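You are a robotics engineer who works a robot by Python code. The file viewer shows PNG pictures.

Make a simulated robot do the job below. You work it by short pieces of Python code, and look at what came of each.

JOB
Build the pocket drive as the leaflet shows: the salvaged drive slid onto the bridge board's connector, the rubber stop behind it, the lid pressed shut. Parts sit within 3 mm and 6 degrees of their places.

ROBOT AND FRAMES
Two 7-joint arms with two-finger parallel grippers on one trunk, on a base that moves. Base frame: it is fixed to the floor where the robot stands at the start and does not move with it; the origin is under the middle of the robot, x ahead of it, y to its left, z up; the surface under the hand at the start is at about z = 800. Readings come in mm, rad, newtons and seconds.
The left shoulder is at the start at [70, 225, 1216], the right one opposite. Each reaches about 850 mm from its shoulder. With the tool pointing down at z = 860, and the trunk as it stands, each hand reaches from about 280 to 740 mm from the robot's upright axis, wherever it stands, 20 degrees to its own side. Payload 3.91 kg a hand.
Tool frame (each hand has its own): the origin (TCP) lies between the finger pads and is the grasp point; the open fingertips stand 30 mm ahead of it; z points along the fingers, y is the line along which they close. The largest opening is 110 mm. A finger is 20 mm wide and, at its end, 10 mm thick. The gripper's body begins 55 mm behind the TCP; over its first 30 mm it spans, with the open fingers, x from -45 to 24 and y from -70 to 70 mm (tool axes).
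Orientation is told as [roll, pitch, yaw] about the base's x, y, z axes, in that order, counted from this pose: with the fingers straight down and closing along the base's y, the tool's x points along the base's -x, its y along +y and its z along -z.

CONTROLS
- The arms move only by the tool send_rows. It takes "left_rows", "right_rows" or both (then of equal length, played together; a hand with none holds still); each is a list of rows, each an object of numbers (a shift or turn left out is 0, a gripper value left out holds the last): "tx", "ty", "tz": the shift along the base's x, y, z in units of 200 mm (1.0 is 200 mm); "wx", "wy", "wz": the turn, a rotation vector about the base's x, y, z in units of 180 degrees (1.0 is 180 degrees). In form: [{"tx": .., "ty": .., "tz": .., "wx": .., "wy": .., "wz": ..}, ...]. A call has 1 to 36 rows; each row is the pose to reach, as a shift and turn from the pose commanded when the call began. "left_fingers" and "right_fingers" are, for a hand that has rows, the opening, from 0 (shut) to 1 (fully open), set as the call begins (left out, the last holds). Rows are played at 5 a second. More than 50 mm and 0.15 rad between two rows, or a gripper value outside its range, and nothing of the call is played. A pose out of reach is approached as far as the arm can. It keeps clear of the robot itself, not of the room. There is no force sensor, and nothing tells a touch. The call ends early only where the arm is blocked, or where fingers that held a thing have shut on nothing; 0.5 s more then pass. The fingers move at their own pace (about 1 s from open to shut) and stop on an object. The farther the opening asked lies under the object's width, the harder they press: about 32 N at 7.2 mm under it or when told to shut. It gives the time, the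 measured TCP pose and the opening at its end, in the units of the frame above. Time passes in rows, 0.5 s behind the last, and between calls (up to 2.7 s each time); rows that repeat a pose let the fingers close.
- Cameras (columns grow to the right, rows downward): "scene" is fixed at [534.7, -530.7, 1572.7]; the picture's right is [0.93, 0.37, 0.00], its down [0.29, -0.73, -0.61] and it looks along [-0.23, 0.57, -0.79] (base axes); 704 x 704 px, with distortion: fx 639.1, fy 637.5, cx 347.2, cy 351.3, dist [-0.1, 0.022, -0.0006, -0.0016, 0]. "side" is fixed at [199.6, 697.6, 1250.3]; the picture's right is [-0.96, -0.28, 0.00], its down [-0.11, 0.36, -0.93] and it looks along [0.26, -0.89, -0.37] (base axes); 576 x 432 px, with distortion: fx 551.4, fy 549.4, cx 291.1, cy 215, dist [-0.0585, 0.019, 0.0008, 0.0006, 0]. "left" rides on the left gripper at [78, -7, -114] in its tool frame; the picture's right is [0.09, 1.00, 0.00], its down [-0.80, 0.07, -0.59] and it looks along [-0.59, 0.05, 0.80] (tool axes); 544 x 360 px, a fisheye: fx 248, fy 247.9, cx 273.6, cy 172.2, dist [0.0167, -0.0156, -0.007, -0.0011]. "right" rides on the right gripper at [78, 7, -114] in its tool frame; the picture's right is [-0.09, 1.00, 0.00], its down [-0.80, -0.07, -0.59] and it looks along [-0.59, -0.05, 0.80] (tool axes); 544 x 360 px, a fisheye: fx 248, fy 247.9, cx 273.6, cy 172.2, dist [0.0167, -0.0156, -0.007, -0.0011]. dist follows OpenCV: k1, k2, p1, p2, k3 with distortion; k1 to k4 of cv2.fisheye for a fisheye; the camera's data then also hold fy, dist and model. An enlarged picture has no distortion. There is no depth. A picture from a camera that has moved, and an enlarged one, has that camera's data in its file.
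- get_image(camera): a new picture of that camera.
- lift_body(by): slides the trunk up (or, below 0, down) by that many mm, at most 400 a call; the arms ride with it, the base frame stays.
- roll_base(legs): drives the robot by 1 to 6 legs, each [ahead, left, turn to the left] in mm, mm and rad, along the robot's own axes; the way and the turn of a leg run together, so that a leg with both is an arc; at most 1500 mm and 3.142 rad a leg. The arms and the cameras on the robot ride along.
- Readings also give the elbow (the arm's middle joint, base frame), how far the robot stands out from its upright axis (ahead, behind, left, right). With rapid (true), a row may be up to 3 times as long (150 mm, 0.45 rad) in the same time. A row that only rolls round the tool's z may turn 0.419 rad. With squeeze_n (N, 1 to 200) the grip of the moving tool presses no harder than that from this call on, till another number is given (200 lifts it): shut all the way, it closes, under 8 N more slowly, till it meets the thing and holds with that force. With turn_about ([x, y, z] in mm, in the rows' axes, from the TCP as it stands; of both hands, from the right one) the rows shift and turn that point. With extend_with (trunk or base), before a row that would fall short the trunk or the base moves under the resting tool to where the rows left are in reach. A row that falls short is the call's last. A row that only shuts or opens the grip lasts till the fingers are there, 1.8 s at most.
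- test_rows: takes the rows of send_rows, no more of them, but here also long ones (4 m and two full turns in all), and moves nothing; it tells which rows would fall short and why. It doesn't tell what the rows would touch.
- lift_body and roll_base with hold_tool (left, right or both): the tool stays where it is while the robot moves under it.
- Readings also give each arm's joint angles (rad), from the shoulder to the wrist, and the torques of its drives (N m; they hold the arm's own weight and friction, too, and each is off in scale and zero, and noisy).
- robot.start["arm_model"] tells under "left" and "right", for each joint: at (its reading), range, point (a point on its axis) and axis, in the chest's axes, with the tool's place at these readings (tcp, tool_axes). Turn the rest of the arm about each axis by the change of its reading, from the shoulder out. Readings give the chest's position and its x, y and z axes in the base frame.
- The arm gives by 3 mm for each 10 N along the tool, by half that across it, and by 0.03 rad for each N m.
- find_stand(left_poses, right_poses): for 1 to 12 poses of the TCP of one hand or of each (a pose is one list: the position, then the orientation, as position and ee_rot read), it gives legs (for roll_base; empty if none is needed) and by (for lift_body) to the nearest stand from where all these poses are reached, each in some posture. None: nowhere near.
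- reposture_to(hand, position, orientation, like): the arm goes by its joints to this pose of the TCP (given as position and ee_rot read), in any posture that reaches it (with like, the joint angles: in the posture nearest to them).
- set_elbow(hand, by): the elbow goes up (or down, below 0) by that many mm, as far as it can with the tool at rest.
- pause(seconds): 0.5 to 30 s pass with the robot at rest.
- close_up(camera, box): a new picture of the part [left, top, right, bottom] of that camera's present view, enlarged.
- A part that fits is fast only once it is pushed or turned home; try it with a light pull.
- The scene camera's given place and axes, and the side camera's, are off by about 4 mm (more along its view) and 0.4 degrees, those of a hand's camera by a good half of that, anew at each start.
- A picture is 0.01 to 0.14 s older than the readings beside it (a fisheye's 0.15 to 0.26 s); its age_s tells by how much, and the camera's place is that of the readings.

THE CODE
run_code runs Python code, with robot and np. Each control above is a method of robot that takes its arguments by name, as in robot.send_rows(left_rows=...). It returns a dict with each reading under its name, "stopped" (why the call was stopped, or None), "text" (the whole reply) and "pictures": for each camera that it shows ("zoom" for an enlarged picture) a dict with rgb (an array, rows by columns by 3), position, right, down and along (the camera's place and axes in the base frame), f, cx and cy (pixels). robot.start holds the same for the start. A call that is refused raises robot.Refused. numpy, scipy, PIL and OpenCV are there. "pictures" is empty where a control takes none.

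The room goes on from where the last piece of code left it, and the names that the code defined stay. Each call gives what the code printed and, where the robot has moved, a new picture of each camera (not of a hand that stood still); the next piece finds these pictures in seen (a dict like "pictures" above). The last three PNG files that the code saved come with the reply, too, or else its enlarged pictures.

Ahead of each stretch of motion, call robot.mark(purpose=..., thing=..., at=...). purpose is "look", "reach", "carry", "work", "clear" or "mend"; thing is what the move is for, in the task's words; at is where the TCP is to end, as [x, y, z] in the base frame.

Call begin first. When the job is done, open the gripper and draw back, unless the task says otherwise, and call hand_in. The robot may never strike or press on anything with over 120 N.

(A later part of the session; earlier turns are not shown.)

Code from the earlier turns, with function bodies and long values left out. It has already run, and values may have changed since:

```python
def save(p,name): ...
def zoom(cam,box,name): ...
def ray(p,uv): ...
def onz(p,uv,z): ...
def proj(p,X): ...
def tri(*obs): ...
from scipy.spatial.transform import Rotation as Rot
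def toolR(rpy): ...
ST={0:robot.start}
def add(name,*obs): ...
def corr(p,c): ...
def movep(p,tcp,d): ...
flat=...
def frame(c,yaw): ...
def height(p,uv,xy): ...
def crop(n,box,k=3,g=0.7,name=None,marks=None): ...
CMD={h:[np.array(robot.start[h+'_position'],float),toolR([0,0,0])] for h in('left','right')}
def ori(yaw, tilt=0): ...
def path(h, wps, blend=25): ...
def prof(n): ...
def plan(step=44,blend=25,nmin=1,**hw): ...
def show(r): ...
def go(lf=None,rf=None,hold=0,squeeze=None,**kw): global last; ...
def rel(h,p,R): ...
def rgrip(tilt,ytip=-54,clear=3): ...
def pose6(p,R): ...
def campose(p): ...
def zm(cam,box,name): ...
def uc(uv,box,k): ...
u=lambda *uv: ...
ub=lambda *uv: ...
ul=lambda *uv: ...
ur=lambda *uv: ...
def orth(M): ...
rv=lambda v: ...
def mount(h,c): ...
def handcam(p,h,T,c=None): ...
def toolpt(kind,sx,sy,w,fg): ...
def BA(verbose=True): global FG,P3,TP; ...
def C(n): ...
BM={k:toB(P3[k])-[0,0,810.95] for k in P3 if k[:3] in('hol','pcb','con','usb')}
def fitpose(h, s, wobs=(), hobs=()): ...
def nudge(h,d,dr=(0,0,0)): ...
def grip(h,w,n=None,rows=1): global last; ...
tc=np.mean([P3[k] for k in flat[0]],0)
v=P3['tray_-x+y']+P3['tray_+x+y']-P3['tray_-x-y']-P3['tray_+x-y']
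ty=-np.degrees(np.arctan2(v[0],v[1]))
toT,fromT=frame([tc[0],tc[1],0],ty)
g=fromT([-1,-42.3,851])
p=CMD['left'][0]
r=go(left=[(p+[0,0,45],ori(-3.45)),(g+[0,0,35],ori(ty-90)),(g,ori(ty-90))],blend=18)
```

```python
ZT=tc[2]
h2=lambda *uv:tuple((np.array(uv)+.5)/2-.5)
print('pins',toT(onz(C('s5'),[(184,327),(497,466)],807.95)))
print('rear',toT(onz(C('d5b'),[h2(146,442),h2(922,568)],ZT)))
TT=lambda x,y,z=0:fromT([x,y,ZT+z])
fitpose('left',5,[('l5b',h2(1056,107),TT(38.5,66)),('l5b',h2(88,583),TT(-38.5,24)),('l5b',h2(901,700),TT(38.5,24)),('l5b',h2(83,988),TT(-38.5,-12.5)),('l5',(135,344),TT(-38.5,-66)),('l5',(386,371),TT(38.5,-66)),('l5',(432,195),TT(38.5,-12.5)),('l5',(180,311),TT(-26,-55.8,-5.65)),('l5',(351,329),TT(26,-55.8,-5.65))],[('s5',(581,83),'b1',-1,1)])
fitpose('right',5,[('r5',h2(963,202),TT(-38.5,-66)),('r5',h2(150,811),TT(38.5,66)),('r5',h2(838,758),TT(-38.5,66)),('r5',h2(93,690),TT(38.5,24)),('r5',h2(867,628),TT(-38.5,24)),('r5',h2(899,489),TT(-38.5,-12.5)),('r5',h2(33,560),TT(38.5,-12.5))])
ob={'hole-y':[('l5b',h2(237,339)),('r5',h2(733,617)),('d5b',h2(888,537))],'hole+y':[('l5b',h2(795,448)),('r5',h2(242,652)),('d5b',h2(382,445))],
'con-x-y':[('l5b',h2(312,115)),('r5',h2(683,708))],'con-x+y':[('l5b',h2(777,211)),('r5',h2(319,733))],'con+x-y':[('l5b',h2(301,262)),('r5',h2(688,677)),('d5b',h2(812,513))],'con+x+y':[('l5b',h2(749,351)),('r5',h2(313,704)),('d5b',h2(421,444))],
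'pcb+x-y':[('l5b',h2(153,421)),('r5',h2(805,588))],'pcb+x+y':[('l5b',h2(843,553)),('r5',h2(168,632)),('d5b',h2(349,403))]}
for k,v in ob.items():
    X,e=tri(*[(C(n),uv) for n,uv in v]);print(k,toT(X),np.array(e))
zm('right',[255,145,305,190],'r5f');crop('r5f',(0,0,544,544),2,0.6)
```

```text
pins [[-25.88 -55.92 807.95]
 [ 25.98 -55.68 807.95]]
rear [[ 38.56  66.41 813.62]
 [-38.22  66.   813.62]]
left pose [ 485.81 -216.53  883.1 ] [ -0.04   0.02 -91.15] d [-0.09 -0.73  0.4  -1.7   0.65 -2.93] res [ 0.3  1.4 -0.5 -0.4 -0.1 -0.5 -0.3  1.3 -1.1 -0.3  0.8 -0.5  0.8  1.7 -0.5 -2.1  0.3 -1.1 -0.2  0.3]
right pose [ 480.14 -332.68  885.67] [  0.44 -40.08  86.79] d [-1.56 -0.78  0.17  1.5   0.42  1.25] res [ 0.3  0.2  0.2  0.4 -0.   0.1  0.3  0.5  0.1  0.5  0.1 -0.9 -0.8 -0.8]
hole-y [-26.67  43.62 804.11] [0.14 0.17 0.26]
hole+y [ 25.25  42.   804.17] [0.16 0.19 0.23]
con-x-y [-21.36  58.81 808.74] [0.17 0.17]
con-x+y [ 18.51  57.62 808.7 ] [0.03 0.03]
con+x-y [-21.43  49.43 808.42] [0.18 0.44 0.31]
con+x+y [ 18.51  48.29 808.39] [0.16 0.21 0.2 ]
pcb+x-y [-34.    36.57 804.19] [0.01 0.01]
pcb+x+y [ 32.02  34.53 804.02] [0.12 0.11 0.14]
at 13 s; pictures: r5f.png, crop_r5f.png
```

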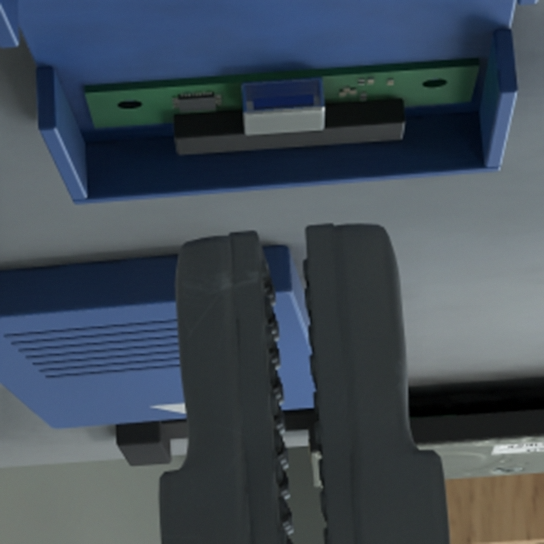

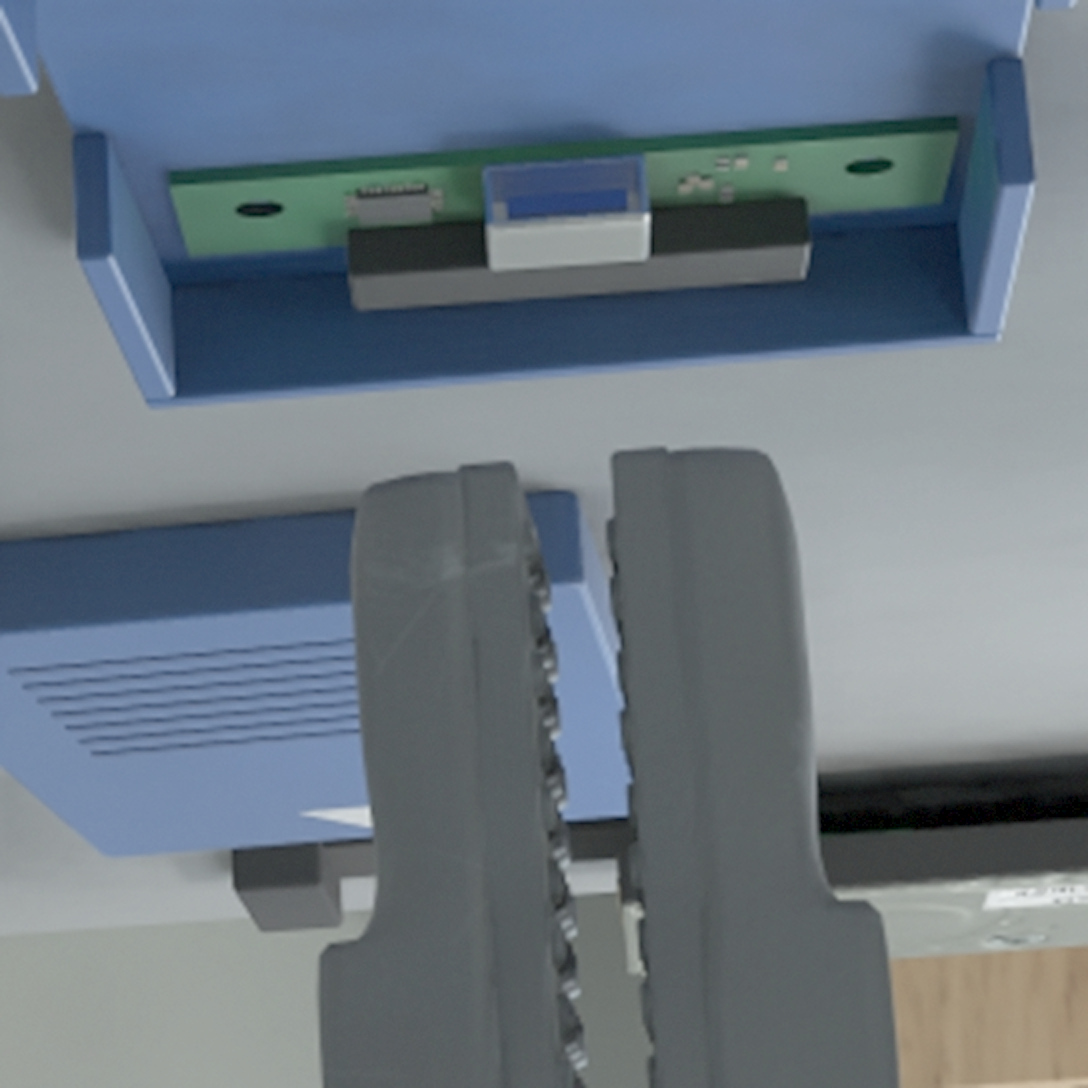

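```python
CMD['left']=[TP[('left',5)][0].copy(),TP[('left',5)][1].copy()]
robot.mark(purpose='mend',thing='bridge board',at=list(map(float,fromT([-1.5,51.3,834.3]))))
r=go(left=[(fromT([-1.5,45,862]),ori(-95)),(fromT([-1.5,51.3,848]),ori(-95))],lf=44.5,step=28,blend=6);ST[6]=r
zm('left',[195,80,360,205],'l6');zm('right',[245,110,325,180],'r6');zm('side',[235,225,305,280],'d6')
crop('l6',(0,0,544,544),2,0.6);crop('r6',(0,0,544,544),2,0.6);crop('d6',(0,0,576,435),2,0.6)
```

```text
t 15.2 stopped None
left [490.9, -128.6, 847.1] err [ 1.09  2.48 -0.9 ] mrad [-0.17 -1.99  3.06] w 44.7 
   q [1.772, 0.215, -2.189, 1.611, -0.988, 0.168, 1.302] tq [16.5, 0.46, 9.37, -2.2, 0.28, -0.03, 0.16]
right [479.9, -330.6, 884.4] err [-0.77  0.04 -0.78] mrad [0.79 2.22 9.82] w 110.3 
   q [1.731, 1.025, -2.194, 1.854, -0.536, 0.4, 0.942] tq [13.23, -0.82, 7.45, 0.47, 1.05, 0.31, -0.04]
chest [25.3, -180.3, 1216.8]
at 15 s; pictures: scene, left, side, crop_l6.png, crop_r6.png, crop_d6.png
```

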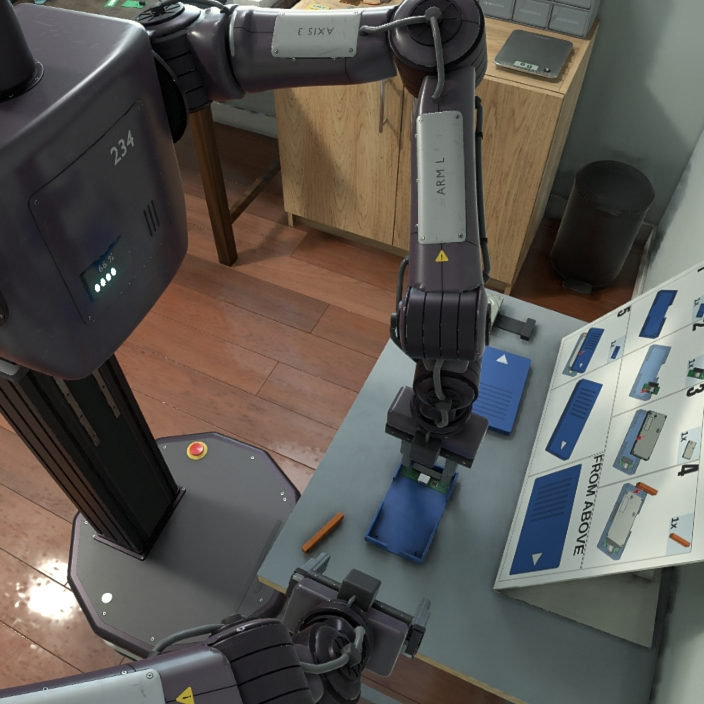

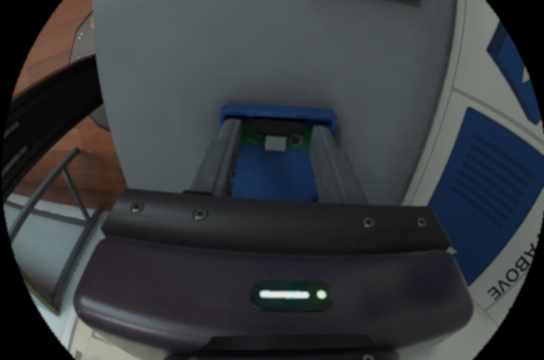

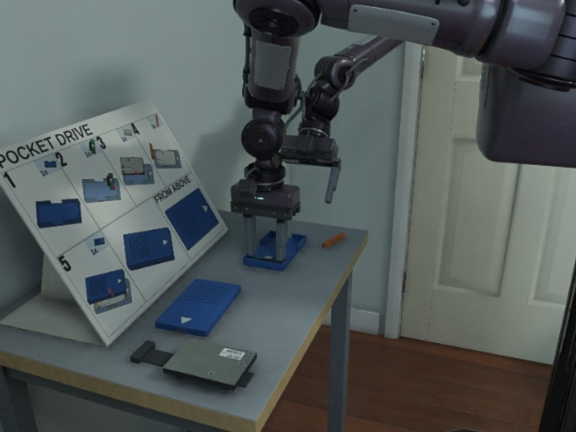

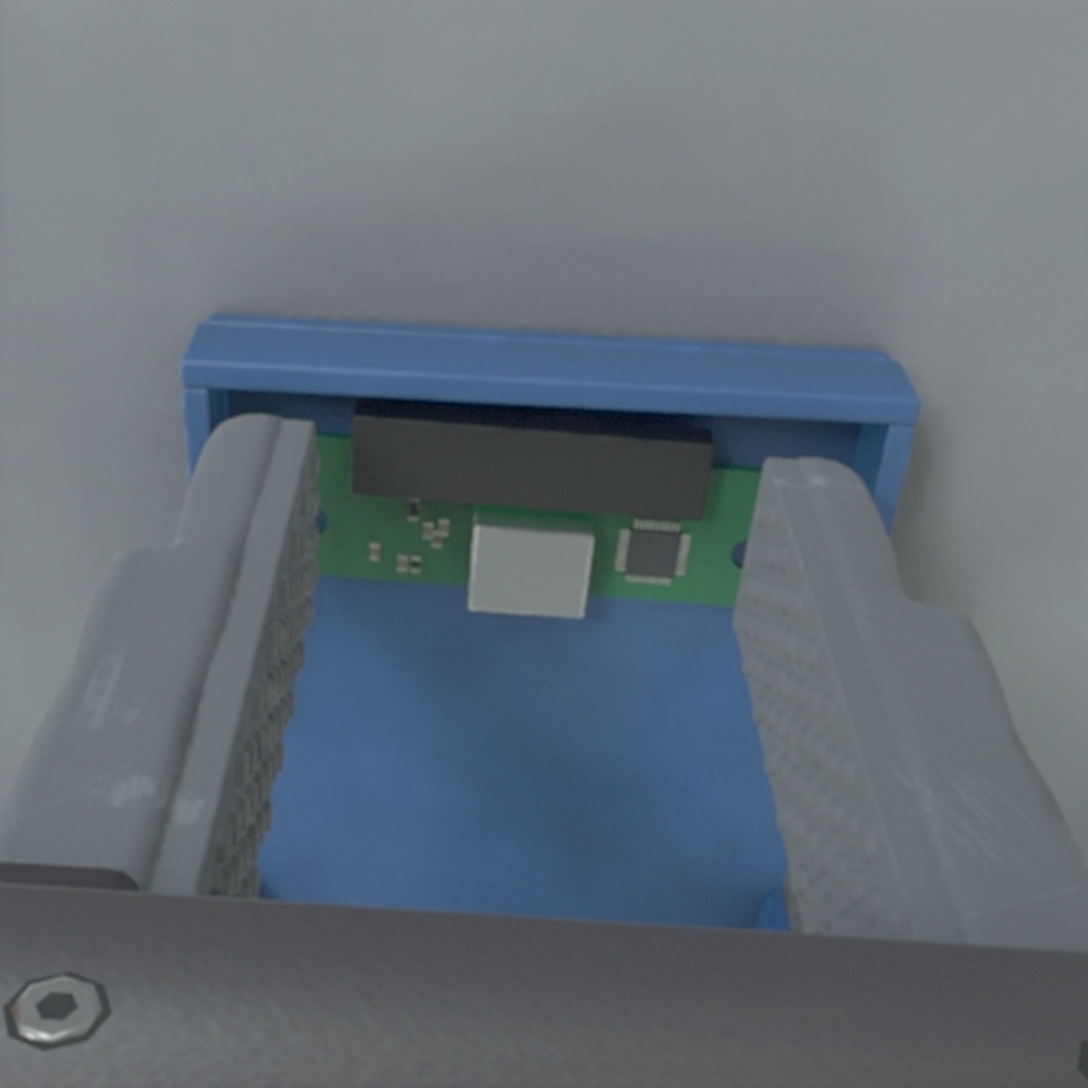

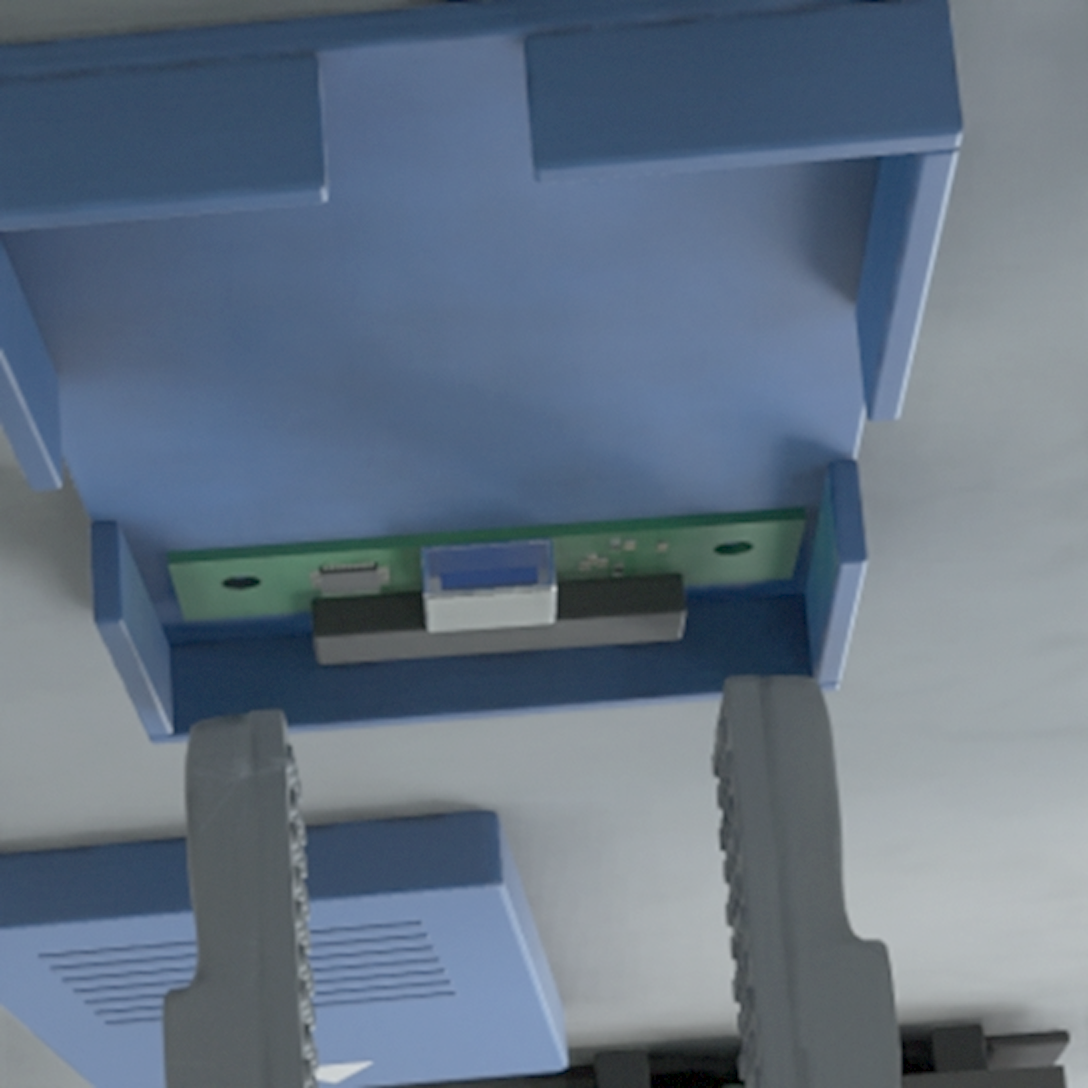

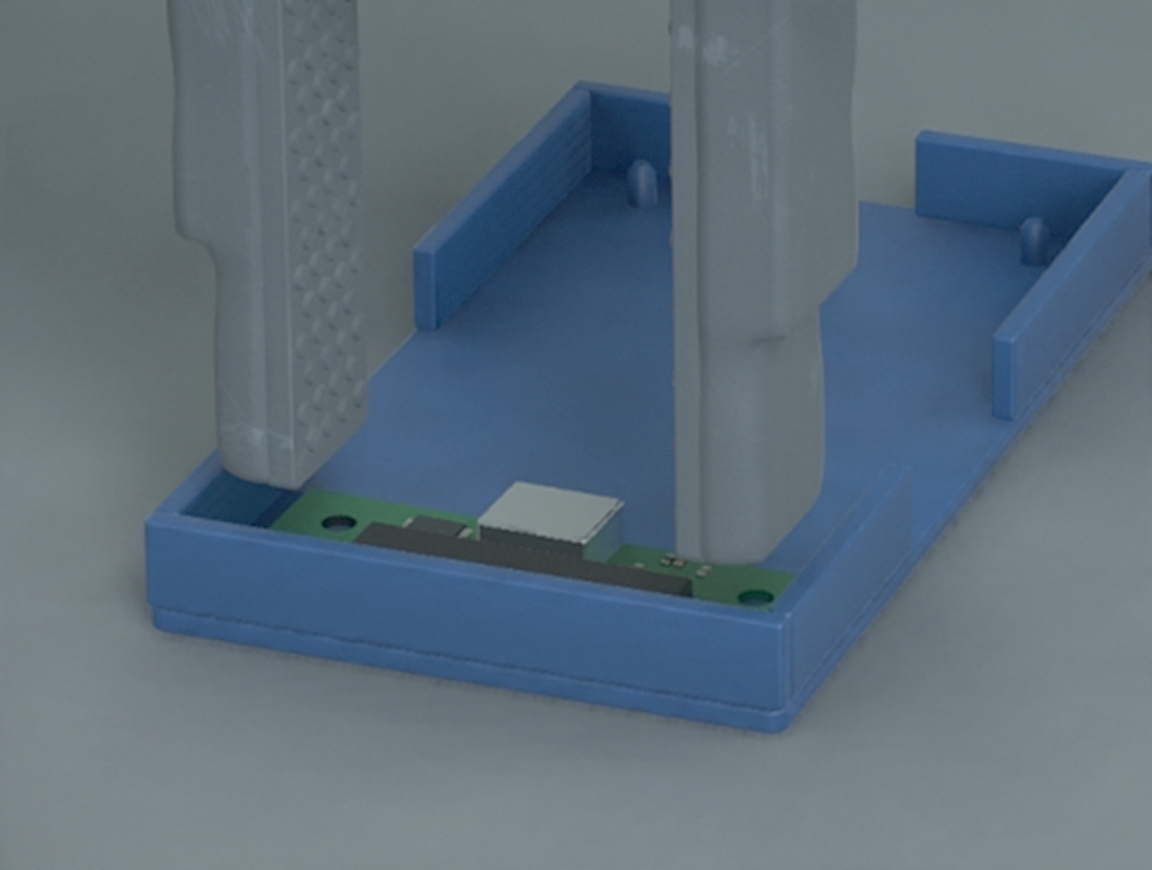

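```python
TP[('right',6)]=TP[('right',5)]
b0=fromT([-0.72,42.8,804.15]);toB2,fromB2=frame(b0,ty-91.8)
T=fitpose('left',6,[('l6',h2(182,366),TT(-38.5,66)),('l6',h2(920,402),TT(38.5,66))]+[('l6',h2(*uv),fromB2(BM[k])) for k,uv in {'con-x-y':(353,416),'con-x+y':(715,444),'con+x-y':(351,491),'con+x+y':(704,519),'usb-x-y':(474,525),'usb-x+y':(594,533),'usb+x-y':(468,610),'usb+x+y':(585,618)}.items()],
[('d6',h2(297,488),'tip',1,1),('d6',h2(367,420),'tip',-1,1),('d6',h2(677,556),'tip',1,-1),('r6',h2(286,710),'tip',-1,1),('r6',h2(724,678),'tip',-1,-1)])
print(toT(T[0]+30*T[1][:,2]))
print(toT(tri((C('d6'),h2(677,556)),(C('l6'),h2(315,421)))[0]),toT(tri((C('d6'),h2(297,488)),(C('l6'),h2(765,458)))[0]))
print(toT(tri((C('r6'),h2(286,710)),(C('l6'),h2(732,622)))[0]))
```

```text
left pose [ 489.97 -130.26  848.29] [  0.17  -0.11 -94.85] d [-0.93 -1.66  1.19 -1.98 -0.77 -0.5 ] res [-2.  -1.5  1.8  0.4  0.1  0.1  0.8  1.4  0.3  0.7  0.5  0.5  0.8  0.8  0.5  1.8  0.4 -0.1 -0.1  0.  -0.4 -1.8  0.8 -3.  -2.1 -1.7 -1.5 -0.9 -0.3
 -0.9]
[ -1.3   52.06 818.29]
[-24.33  62.23 817.75] [ 22.08  60.81 817.8 ]
[ 21.24  41.45 818.69]
at 15 s; pictures: none, as the robot has not moved
```

```python
CMD['left']=[T[0].copy(),T[1].copy()]
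go(left=[(fromT([-1.5,51.2,844]),ori(-95)),(fromT([-1.5,51.2,834.2]),ori(-95))],step=7,blend=1)
r=grip('left',0,7);ST[7]=r
zm('left',[215,100,335,200],'l7');zm('right',[245,110,325,180],'r7')
crop('l7',(0,100,544,444),2,0.6);crop('r7',(0,150,544,444),2,0.6)
```

```text
t 16.1 stopped None
left [490.5, -130.8, 833.2] err [ 0.7   0.38 -1.  ] mrad [ 1.82 -2.16  3.06] w 44.7 
   q [1.74, 0.204, -2.199, 1.585, -0.974, 0.152, 1.292] tq [16.26, -0.46, 9.28, -2.66, 0.23, 0.11, 0.09]
right [480.0, -330.7, 884.4] err [-0.67 -0.06 -0.78] mrad [0.79 2.22 9.82] w 110.3 
   q [1.731, 1.025, -2.194, 1.854, -0.536, 0.4, 0.942] tq [13.54, -0.39, 7.41, 0.86, 1.1, 0.29, -0.01]
chest [25.4, -180.3, 1216.8]
t 17.0 stopped None
left [490.6, -130.7, 833.3] err [ 0.8   0.48 -0.9 ] mrad [4.07 0.65 3.06] w 39.4 
   q [1.74, 0.201, -2.199, 1.581, -0.977, 0.155, 1.292] tq [15.43, -0.87, 9.06, -2.24, 0.22, 0.18, 0.15]
right [479.9, -330.6, 884.3] err [-0.77  0.04 -0.88] mrad [0.79 2.22 9.82] w 110.3 
   q [1.731, 1.025, -2.194, 1.854, -0.536, 0.4, 0.942] tq [13.36, -0.38, 7.11, 0.54, 1.09, 0.31, -0.02]
chest [25.2, -180.2, 1216.8]
at 17 s; pictures: scene, left, side, r7.png, crop_l7.png, crop_r7.png
```

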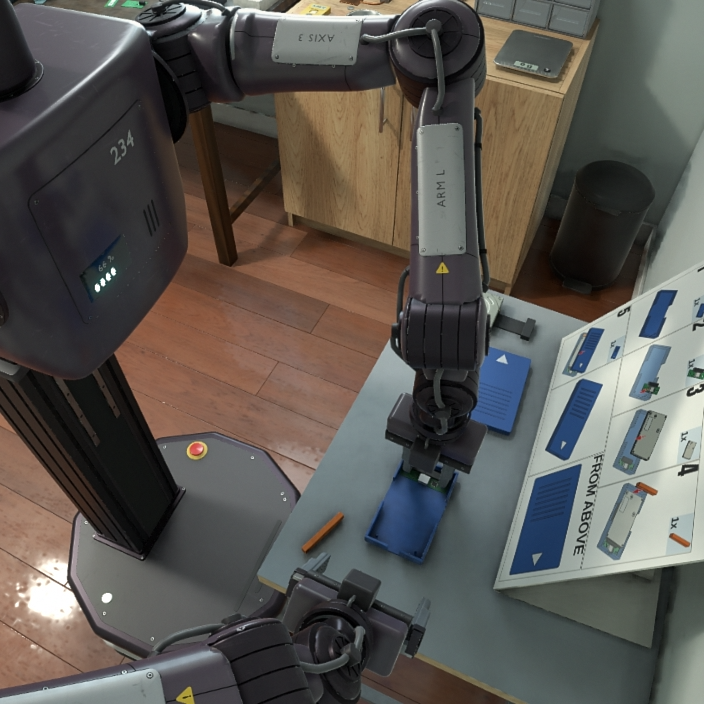

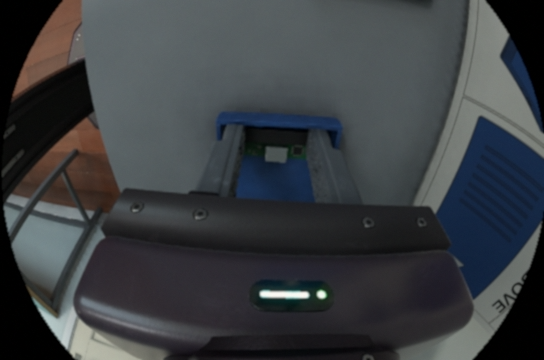

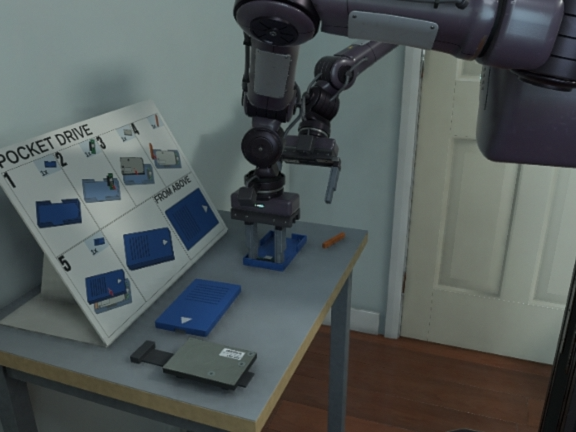

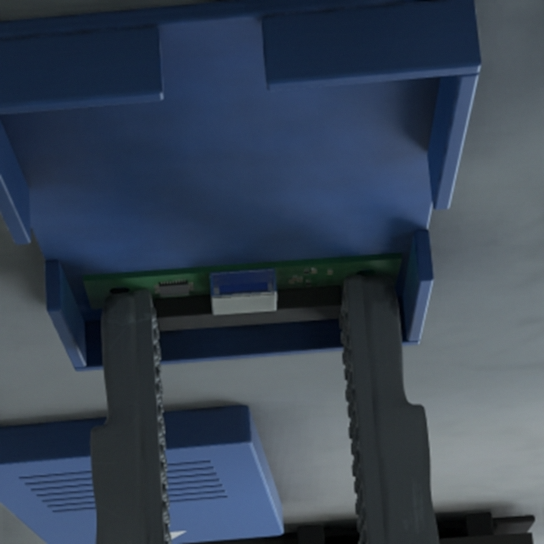

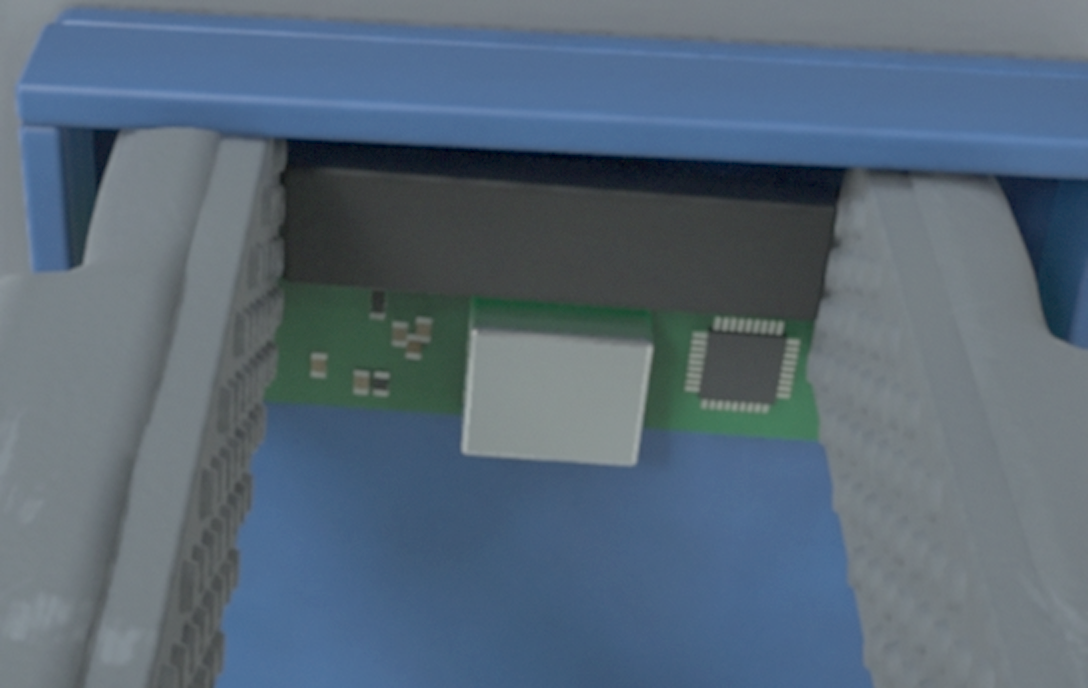

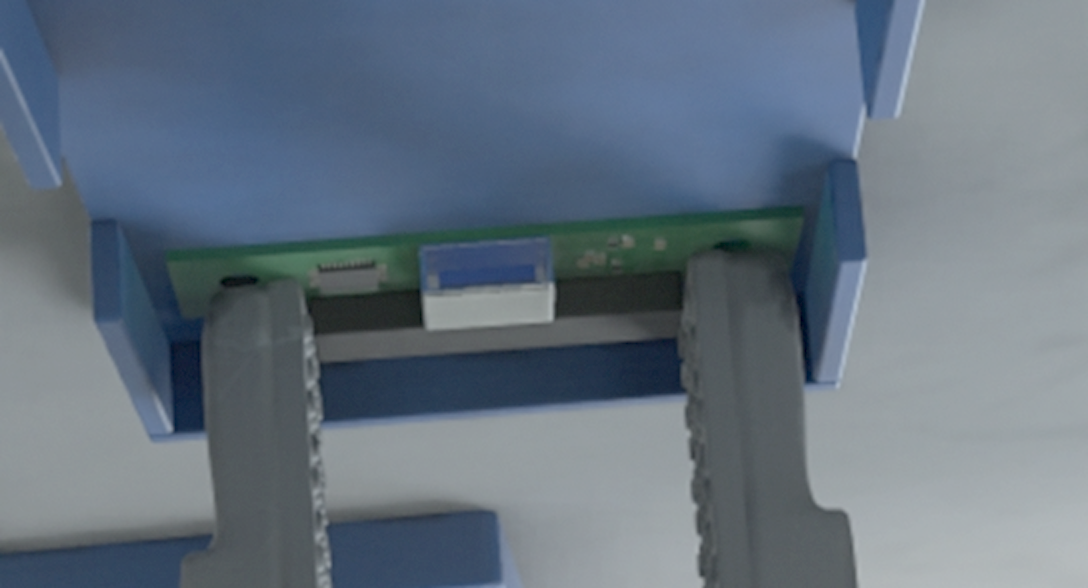

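```python
robot.mark(purpose='mend',thing='bridge board',at=list(map(float,fromT([-1,-33,835]))))
r=go(left=[(fromT([-1.3,49,836.0]),ori(-94.8)),(fromT([-1,20,836]),ori(ty-90)),(fromT([-1,-33,835.7]),ori(ty-90))],step=16,blend=2);ST[8]=r
zm('left',[215,100,335,200],'l8');zm('scene',[355,495,440,580],'s8');zm('side',[245,205,325,270],'d8')
crop('l8',(0,100,544,444),2,0.6);crop('s8',(60,160,660,600),2,0.6);crop('d8',(80,100,480,340),2.5,0.6)
```

```text
t 18.9 stopped None
left [486.5, -215.9, 835.6] err [ 0.91 -0.63 -0.1 ] mrad [ 3.23  3.82 -4.18] w 39.7 
   q [1.688, -0.035, -2.138, 1.389, -1.028, 0.211, 1.389] tq [15.8, 0.01, 9.43, -2.35, 0.09, -0.01, 0.11]
right [480.0, -330.7, 884.4] err [-0.67 -0.06 -0.78] mrad [0.79 2.22 9.82] w 110.3 
   q [1.731, 1.025, -2.194, 1.854, -0.536, 0.398, 0.942] tq [13.87, -0.96, 7.3, 0.38, 1.09, 0.29, -0.05]
chest [25.4, -181.5, 1216.8]
at 19 s; pictures: scene, left, side, crop_l8.png, crop_s8.png, crop_d8.png
```

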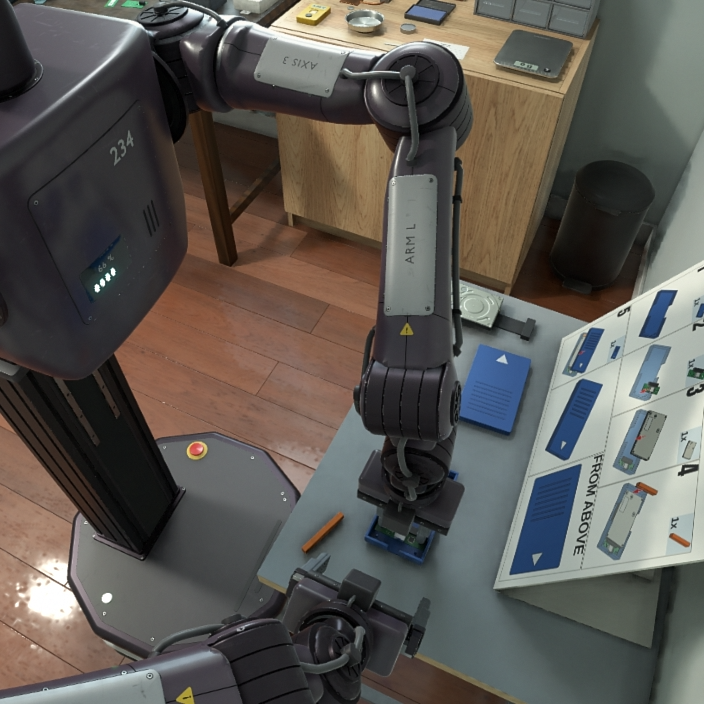

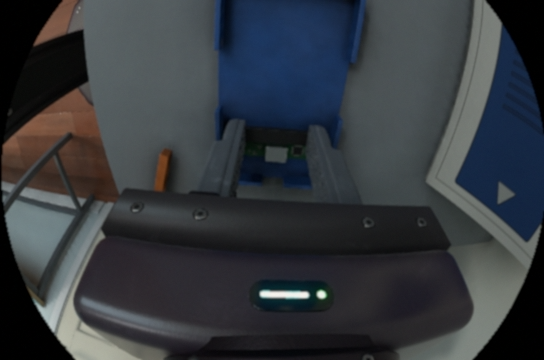

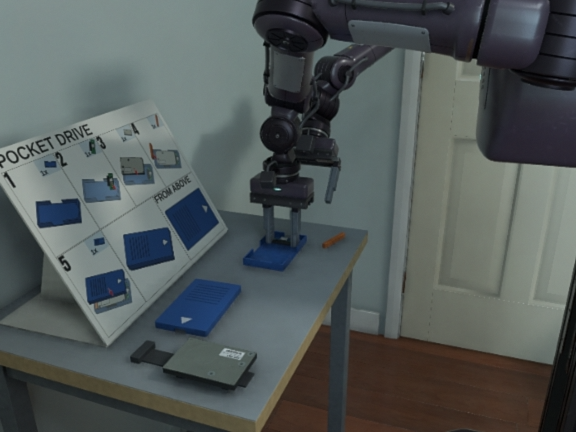

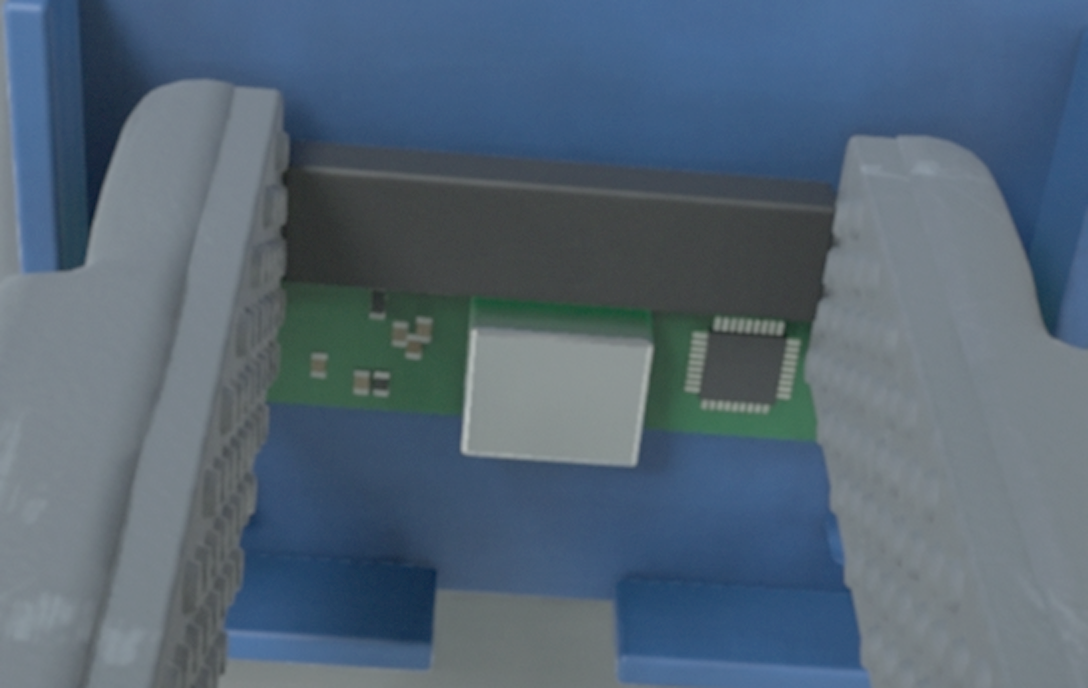

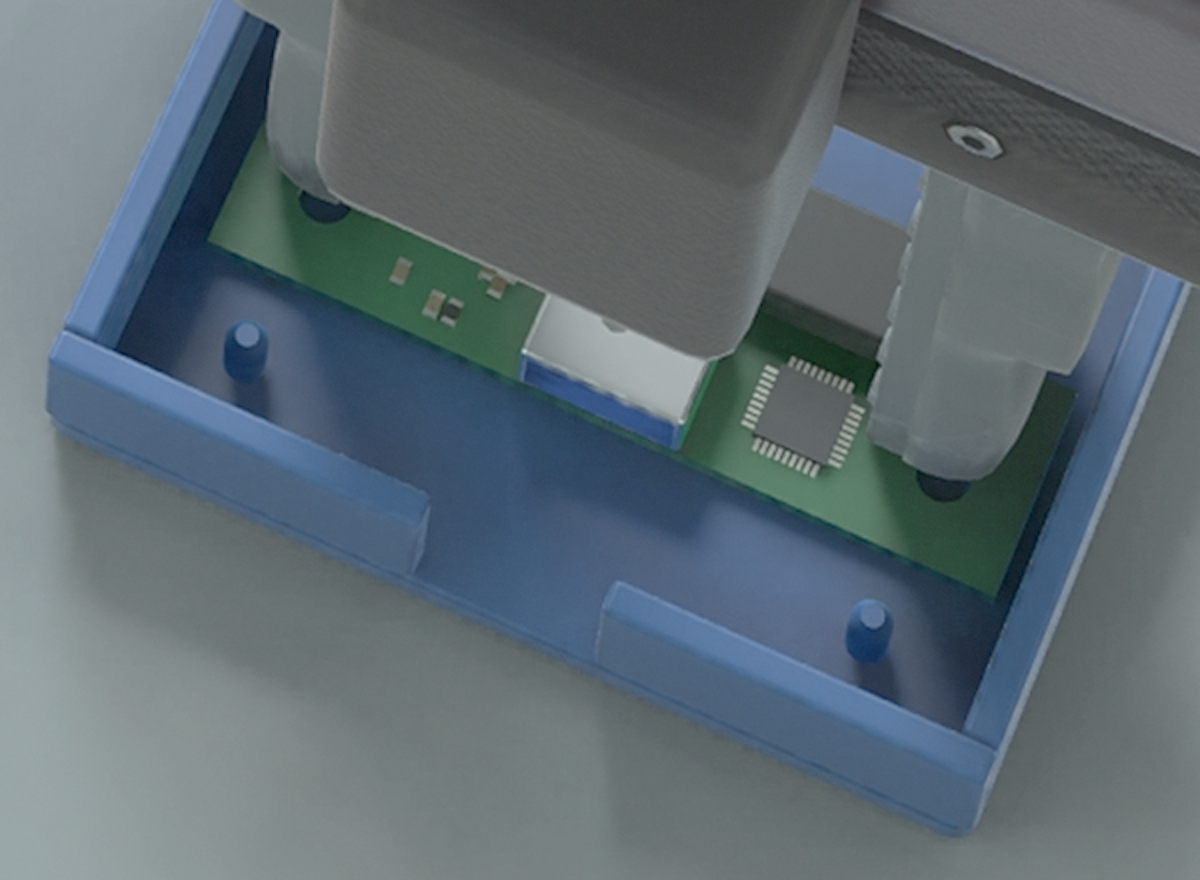

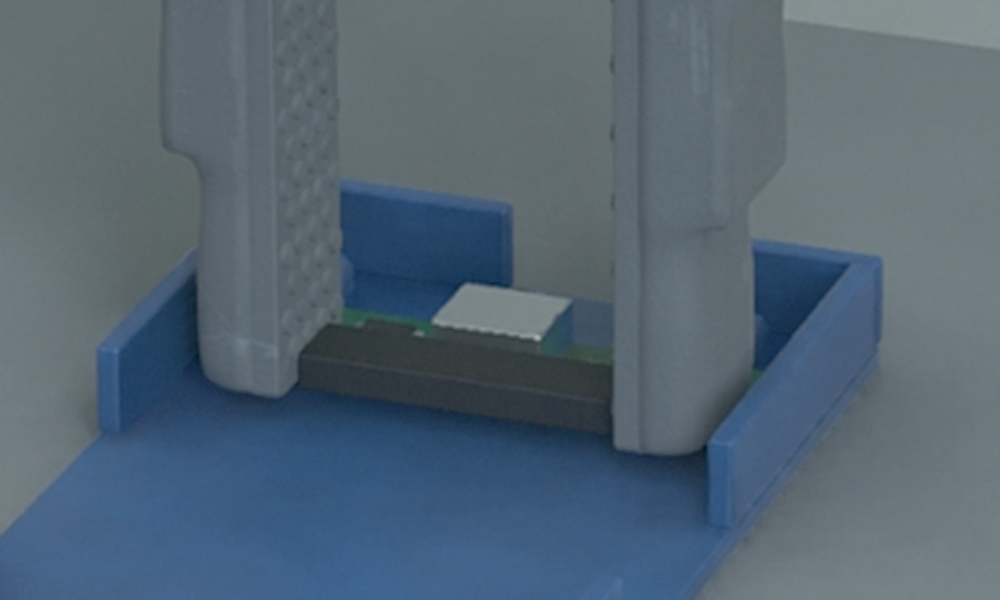

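```python
RL=ori(ty-90)
go(left=[(fromT([-1,-33,834.6]),RL)])
grip('left',44.5)
go(left=[(fromT([-1,-29.2,834.7]),RL),(fromT([-1,-28.8,834.2]),RL)],step=4,blend=0)
r=grip('left',0,7);ST[9]=r
zm('left',[215,100,335,200],'l9');zm('scene',[355,495,440,580],'s9')
crop('l9',(0,100,544,444),2,0.6);crop('s9',(60,160,660,600),2,0.6)
```

```text
t 19.3 stopped None
left [484.7, -214.7, 835.1] err [-0.89  0.57  0.5 ] mrad [ 2.23  3.88 -4.18] w 39.7 
   q [1.686, -0.033, -2.138, 1.393, -1.026, 0.209, 1.391] tq [16.54, 0.38, 9.49, -2.38, 0.23, -0.04, 0.18]
right [479.9, -330.6, 884.4] err [-0.77  0.04 -0.78] mrad [0.79 2.22 9.82] w 110.3 
   q [1.731, 1.025, -2.194, 1.854, -0.536, 0.398, 0.942] tq [13.13, -0.53, 7.25, 0.64, 1.06, 0.29, -0.04]
chest [25.4, -181.4, 1216.8]
t 19.9 stopped None
left [484.9, -214.4, 835.1] err [-0.69  0.87  0.5 ] mrad [2.21 3.89 4.82] w 44.5 
   q [1.684, -0.031, -2.136, 1.393, -1.028, 0.206, 1.396] tq [16.03, 0.21, 8.81, -1.73, 0.09, 0.05, 0.21]
right [479.9, -330.8, 884.4] err [-0.77 -0.16 -0.78] mrad [0.79 2.22 9.82] w 110.3 
   q [1.731, 1.025, -2.194, 1.854, -0.534, 0.4, 0.942] tq [12.72, -1.09, 7.35, 0.19, 1.1, 0.31, -0.01]
chest [25.2, -181.5, 1216.8]
t 20.6 stopped None
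left [486.0, -211.1, 833.9] err [ 0.18 -0.02 -0.3 ] mrad [2.22 3.88 2.82] w 44.2 
   q [1.686, -0.019, -2.138, 1.405, -1.026, 0.202, 1.395] tq [15.91, -0.09, 8.45, -2.21, 0.01, 0.01, 0.17]
right [479.9, -330.7, 884.4] err [-0.77 -0.06 -0.78] mrad [0.79 2.22 9.82] w 110.3 
   q [1.731, 1.025, -2.194, 1.854, -0.534, 0.4, 0.942] tq [13.51, -0.67, 7.17, 0.64, 1.05, 0.33, -0.01]
chest [25.2, -181.5, 1216.8]
t 21.6 stopped None
left [486.6, -211.2, 835.3] err [ 0.78 -0.12  1.1 ] mrad [ 3.   -0.17  1.81] w 39.5 
   q [1.686, -0.017, -2.138, 1.407, -1.025, 0.199, 1.395] tq [15.96, -0.29, 8.67, -2.85, 0.25, 0.0, 0.09]
right [479.8, -330.7, 884.4] err [-0.87 -0.06 -0.78] mrad [0.79 2.22 9.82] w 110.3 
   q [1.731, 1.023, -2.194, 1.852, -0.534, 0.4, 0.942] tq [13.36, -0.96, 7.27, 0.57, 1.02, 0.31, 0.02]
chest [24.9, -181.4, 1216.8]
at 22 s; pictures: scene, left, side, s9.png, crop_l9.png, crop_s9.png
```

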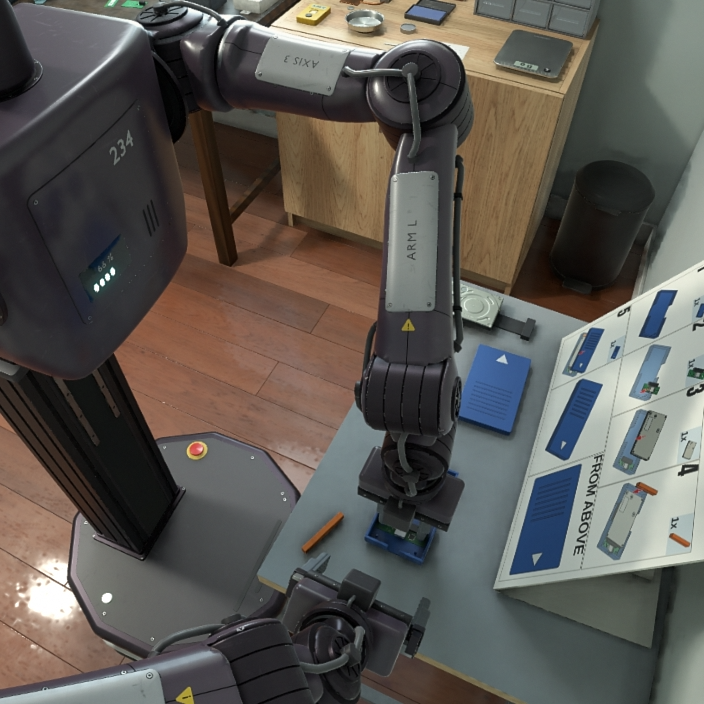

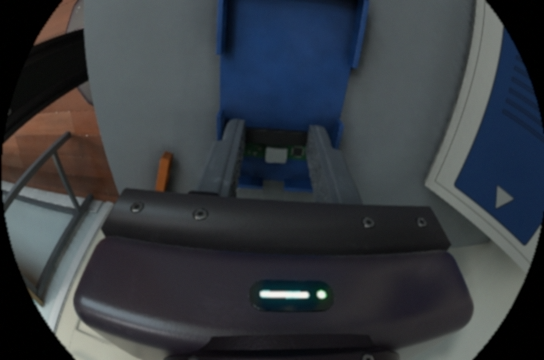

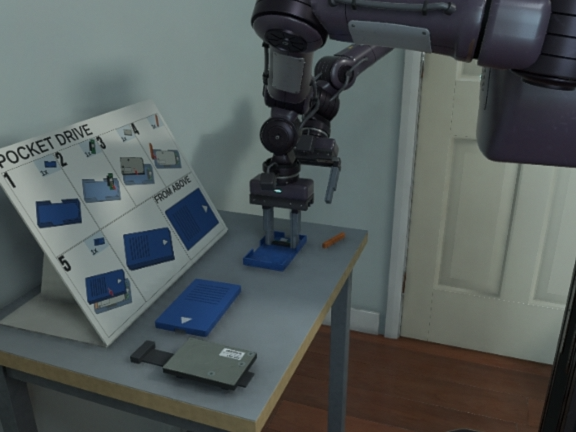

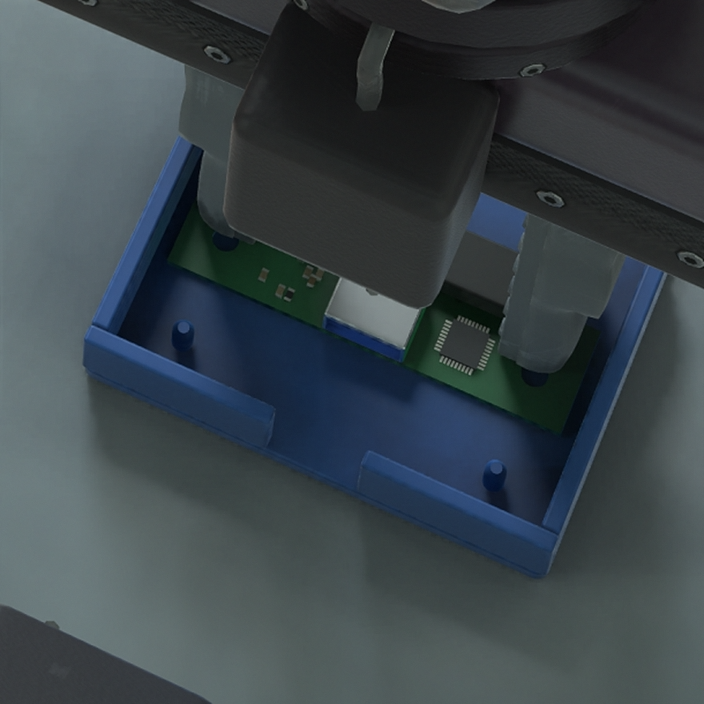

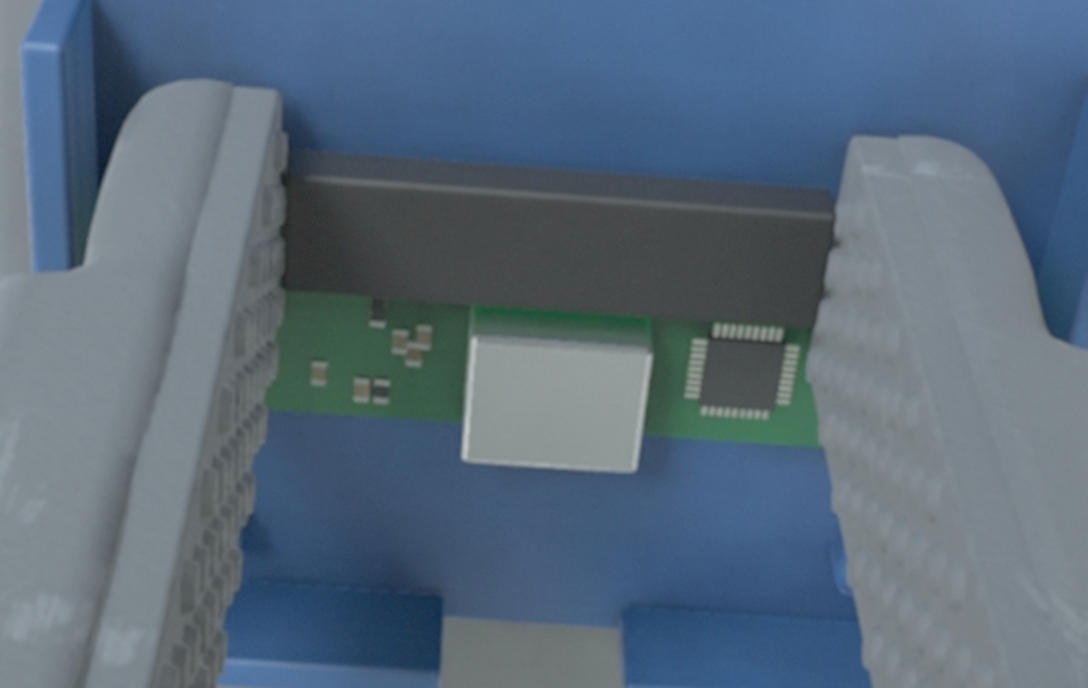

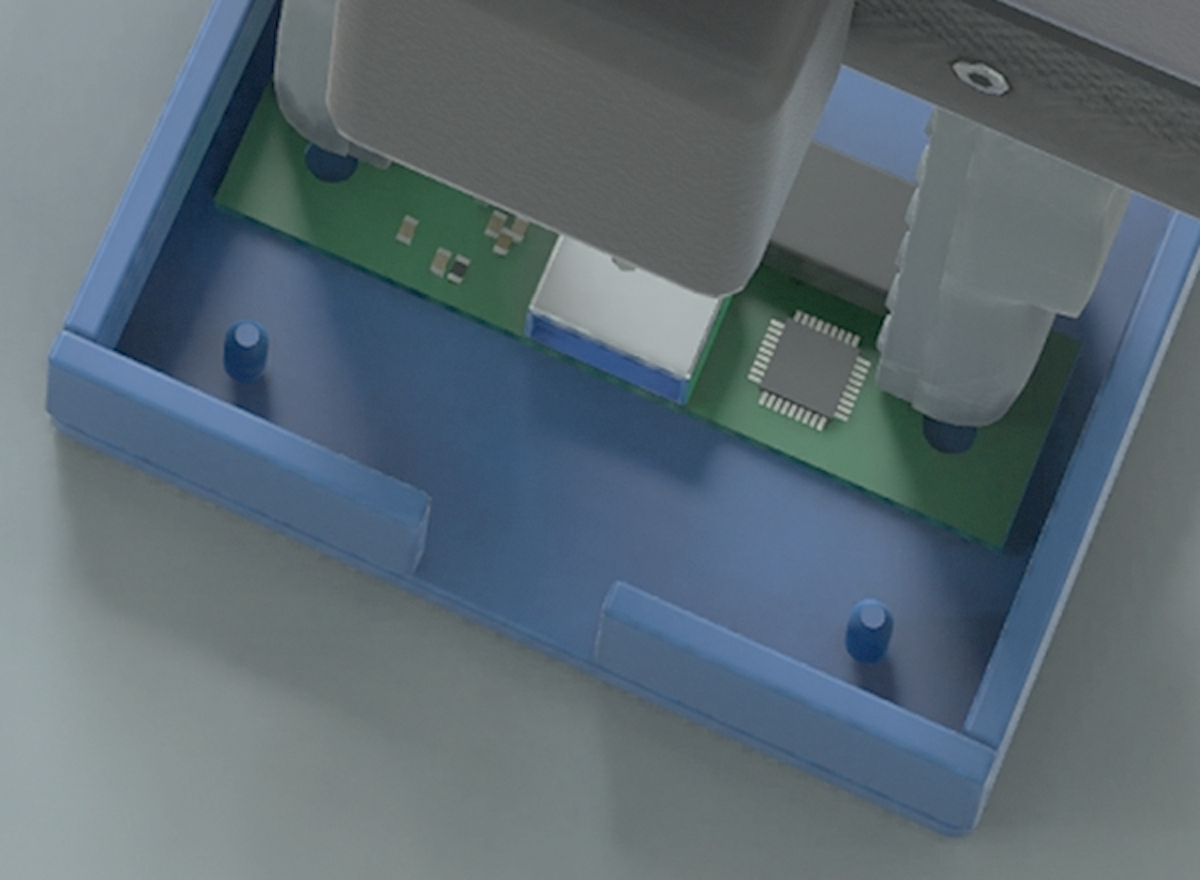

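```python
grip('left',44.5)
def rows(h,wps,**kw):
    global last
    last=robot.send_rows(**{h+'_rows':[rel(h,*w) for w in wps]},**kw);CMD[h]=[np.array(wps[-1][0],float),wps[-1][1]];show(last)
    if last['stopped']:print(last['text'])
    return last
rows('left',[(fromT([-1,-28.8,836.8]),RL),(fromT([-1,-27,837.2]),RL),(fromT([-1,-25,836.8]),RL),(fromT([-1,-25,834.5]),RL)])
r=grip('left',0,7);ST[10]=r
zm('left',[215,100,335,200],'l10');zm('scene',[355,495,440,580],'s10')
crop('l10',(0,100,544,444),2,0.6);crop('s10',(60,160,660,600),2,0.6)
```

```text
t 22.4 stopped None
left [486.4, -211.4, 835.3] err [ 0.58 -0.32  1.1 ] mrad [ 3.   -0.17  1.81] w 44.9 
   q [1.686, -0.019, -2.136, 1.408, -1.026, 0.197, 1.395] tq [15.76, -0.37, 9.01, -2.45, 0.19, 0.01, 0.21]
right [479.8, -330.6, 884.4] err [-0.87  0.04 -0.78] mrad [0.79 2.22 9.82] w 110.3 
   q [1.731, 1.025, -2.194, 1.854, -0.534, 0.4, 0.942] tq [13.73, -0.2, 7.33, 0.67, 1.07, 0.28, -0.02]
chest [25.0, -181.4, 1216.8]
t 23.6 stopped None
left [486.7, -207.4, 834.5] err [ 0.66 -0.12  0.  ] mrad [ 3.   -0.17  1.81] w 44.9 
   q [1.688, -0.007, -2.138, 1.417, -1.026, 0.194, 1.391] tq [16.21, -0.67, 9.44, -2.19, 0.28, 0.01, 0.21]
right [479.9, -330.6, 884.5] err [-0.77  0.04 -0.68] mrad [0.79 2.22 9.82] w 110.3 
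   q [1.731, 1.025, -2.194, 1.854, -0.536, 0.398, 0.942] tq [13.23, -0.75, 7.48, 0.55, 1.11, 0.29, -0.04]
chest [25.3, -181.3, 1216.8]
t 24.5 stopped None
left [485.7, -206.4, 834.9] err [-0.34  0.88  0.4 ] mrad [ 3.   -0.17  1.81] w 39.4 
   q [1.688, -0.005, -2.136, 1.419, -1.026, 0.192, 1.391] tq [16.37, 0.57, 8.23, -3.01, 0.1, 0.07, 0.09]
right [479.8, -330.8, 884.4] err [-0.87 -0.16 -0.78] mrad [0.79 2.22 9.82] w 110.3 
   q [1.731, 1.025, -2.194, 1.854, -0.534, 0.4, 0.942] tq [13.33, -0.96, 7.54, 0.81, 1.05, 0.28, -0.01]
chest [25.0, -181.5, 1216.8]
at 25 s; pictures: scene, left, side, s10.png, crop_l10.png, crop_s10.png
```

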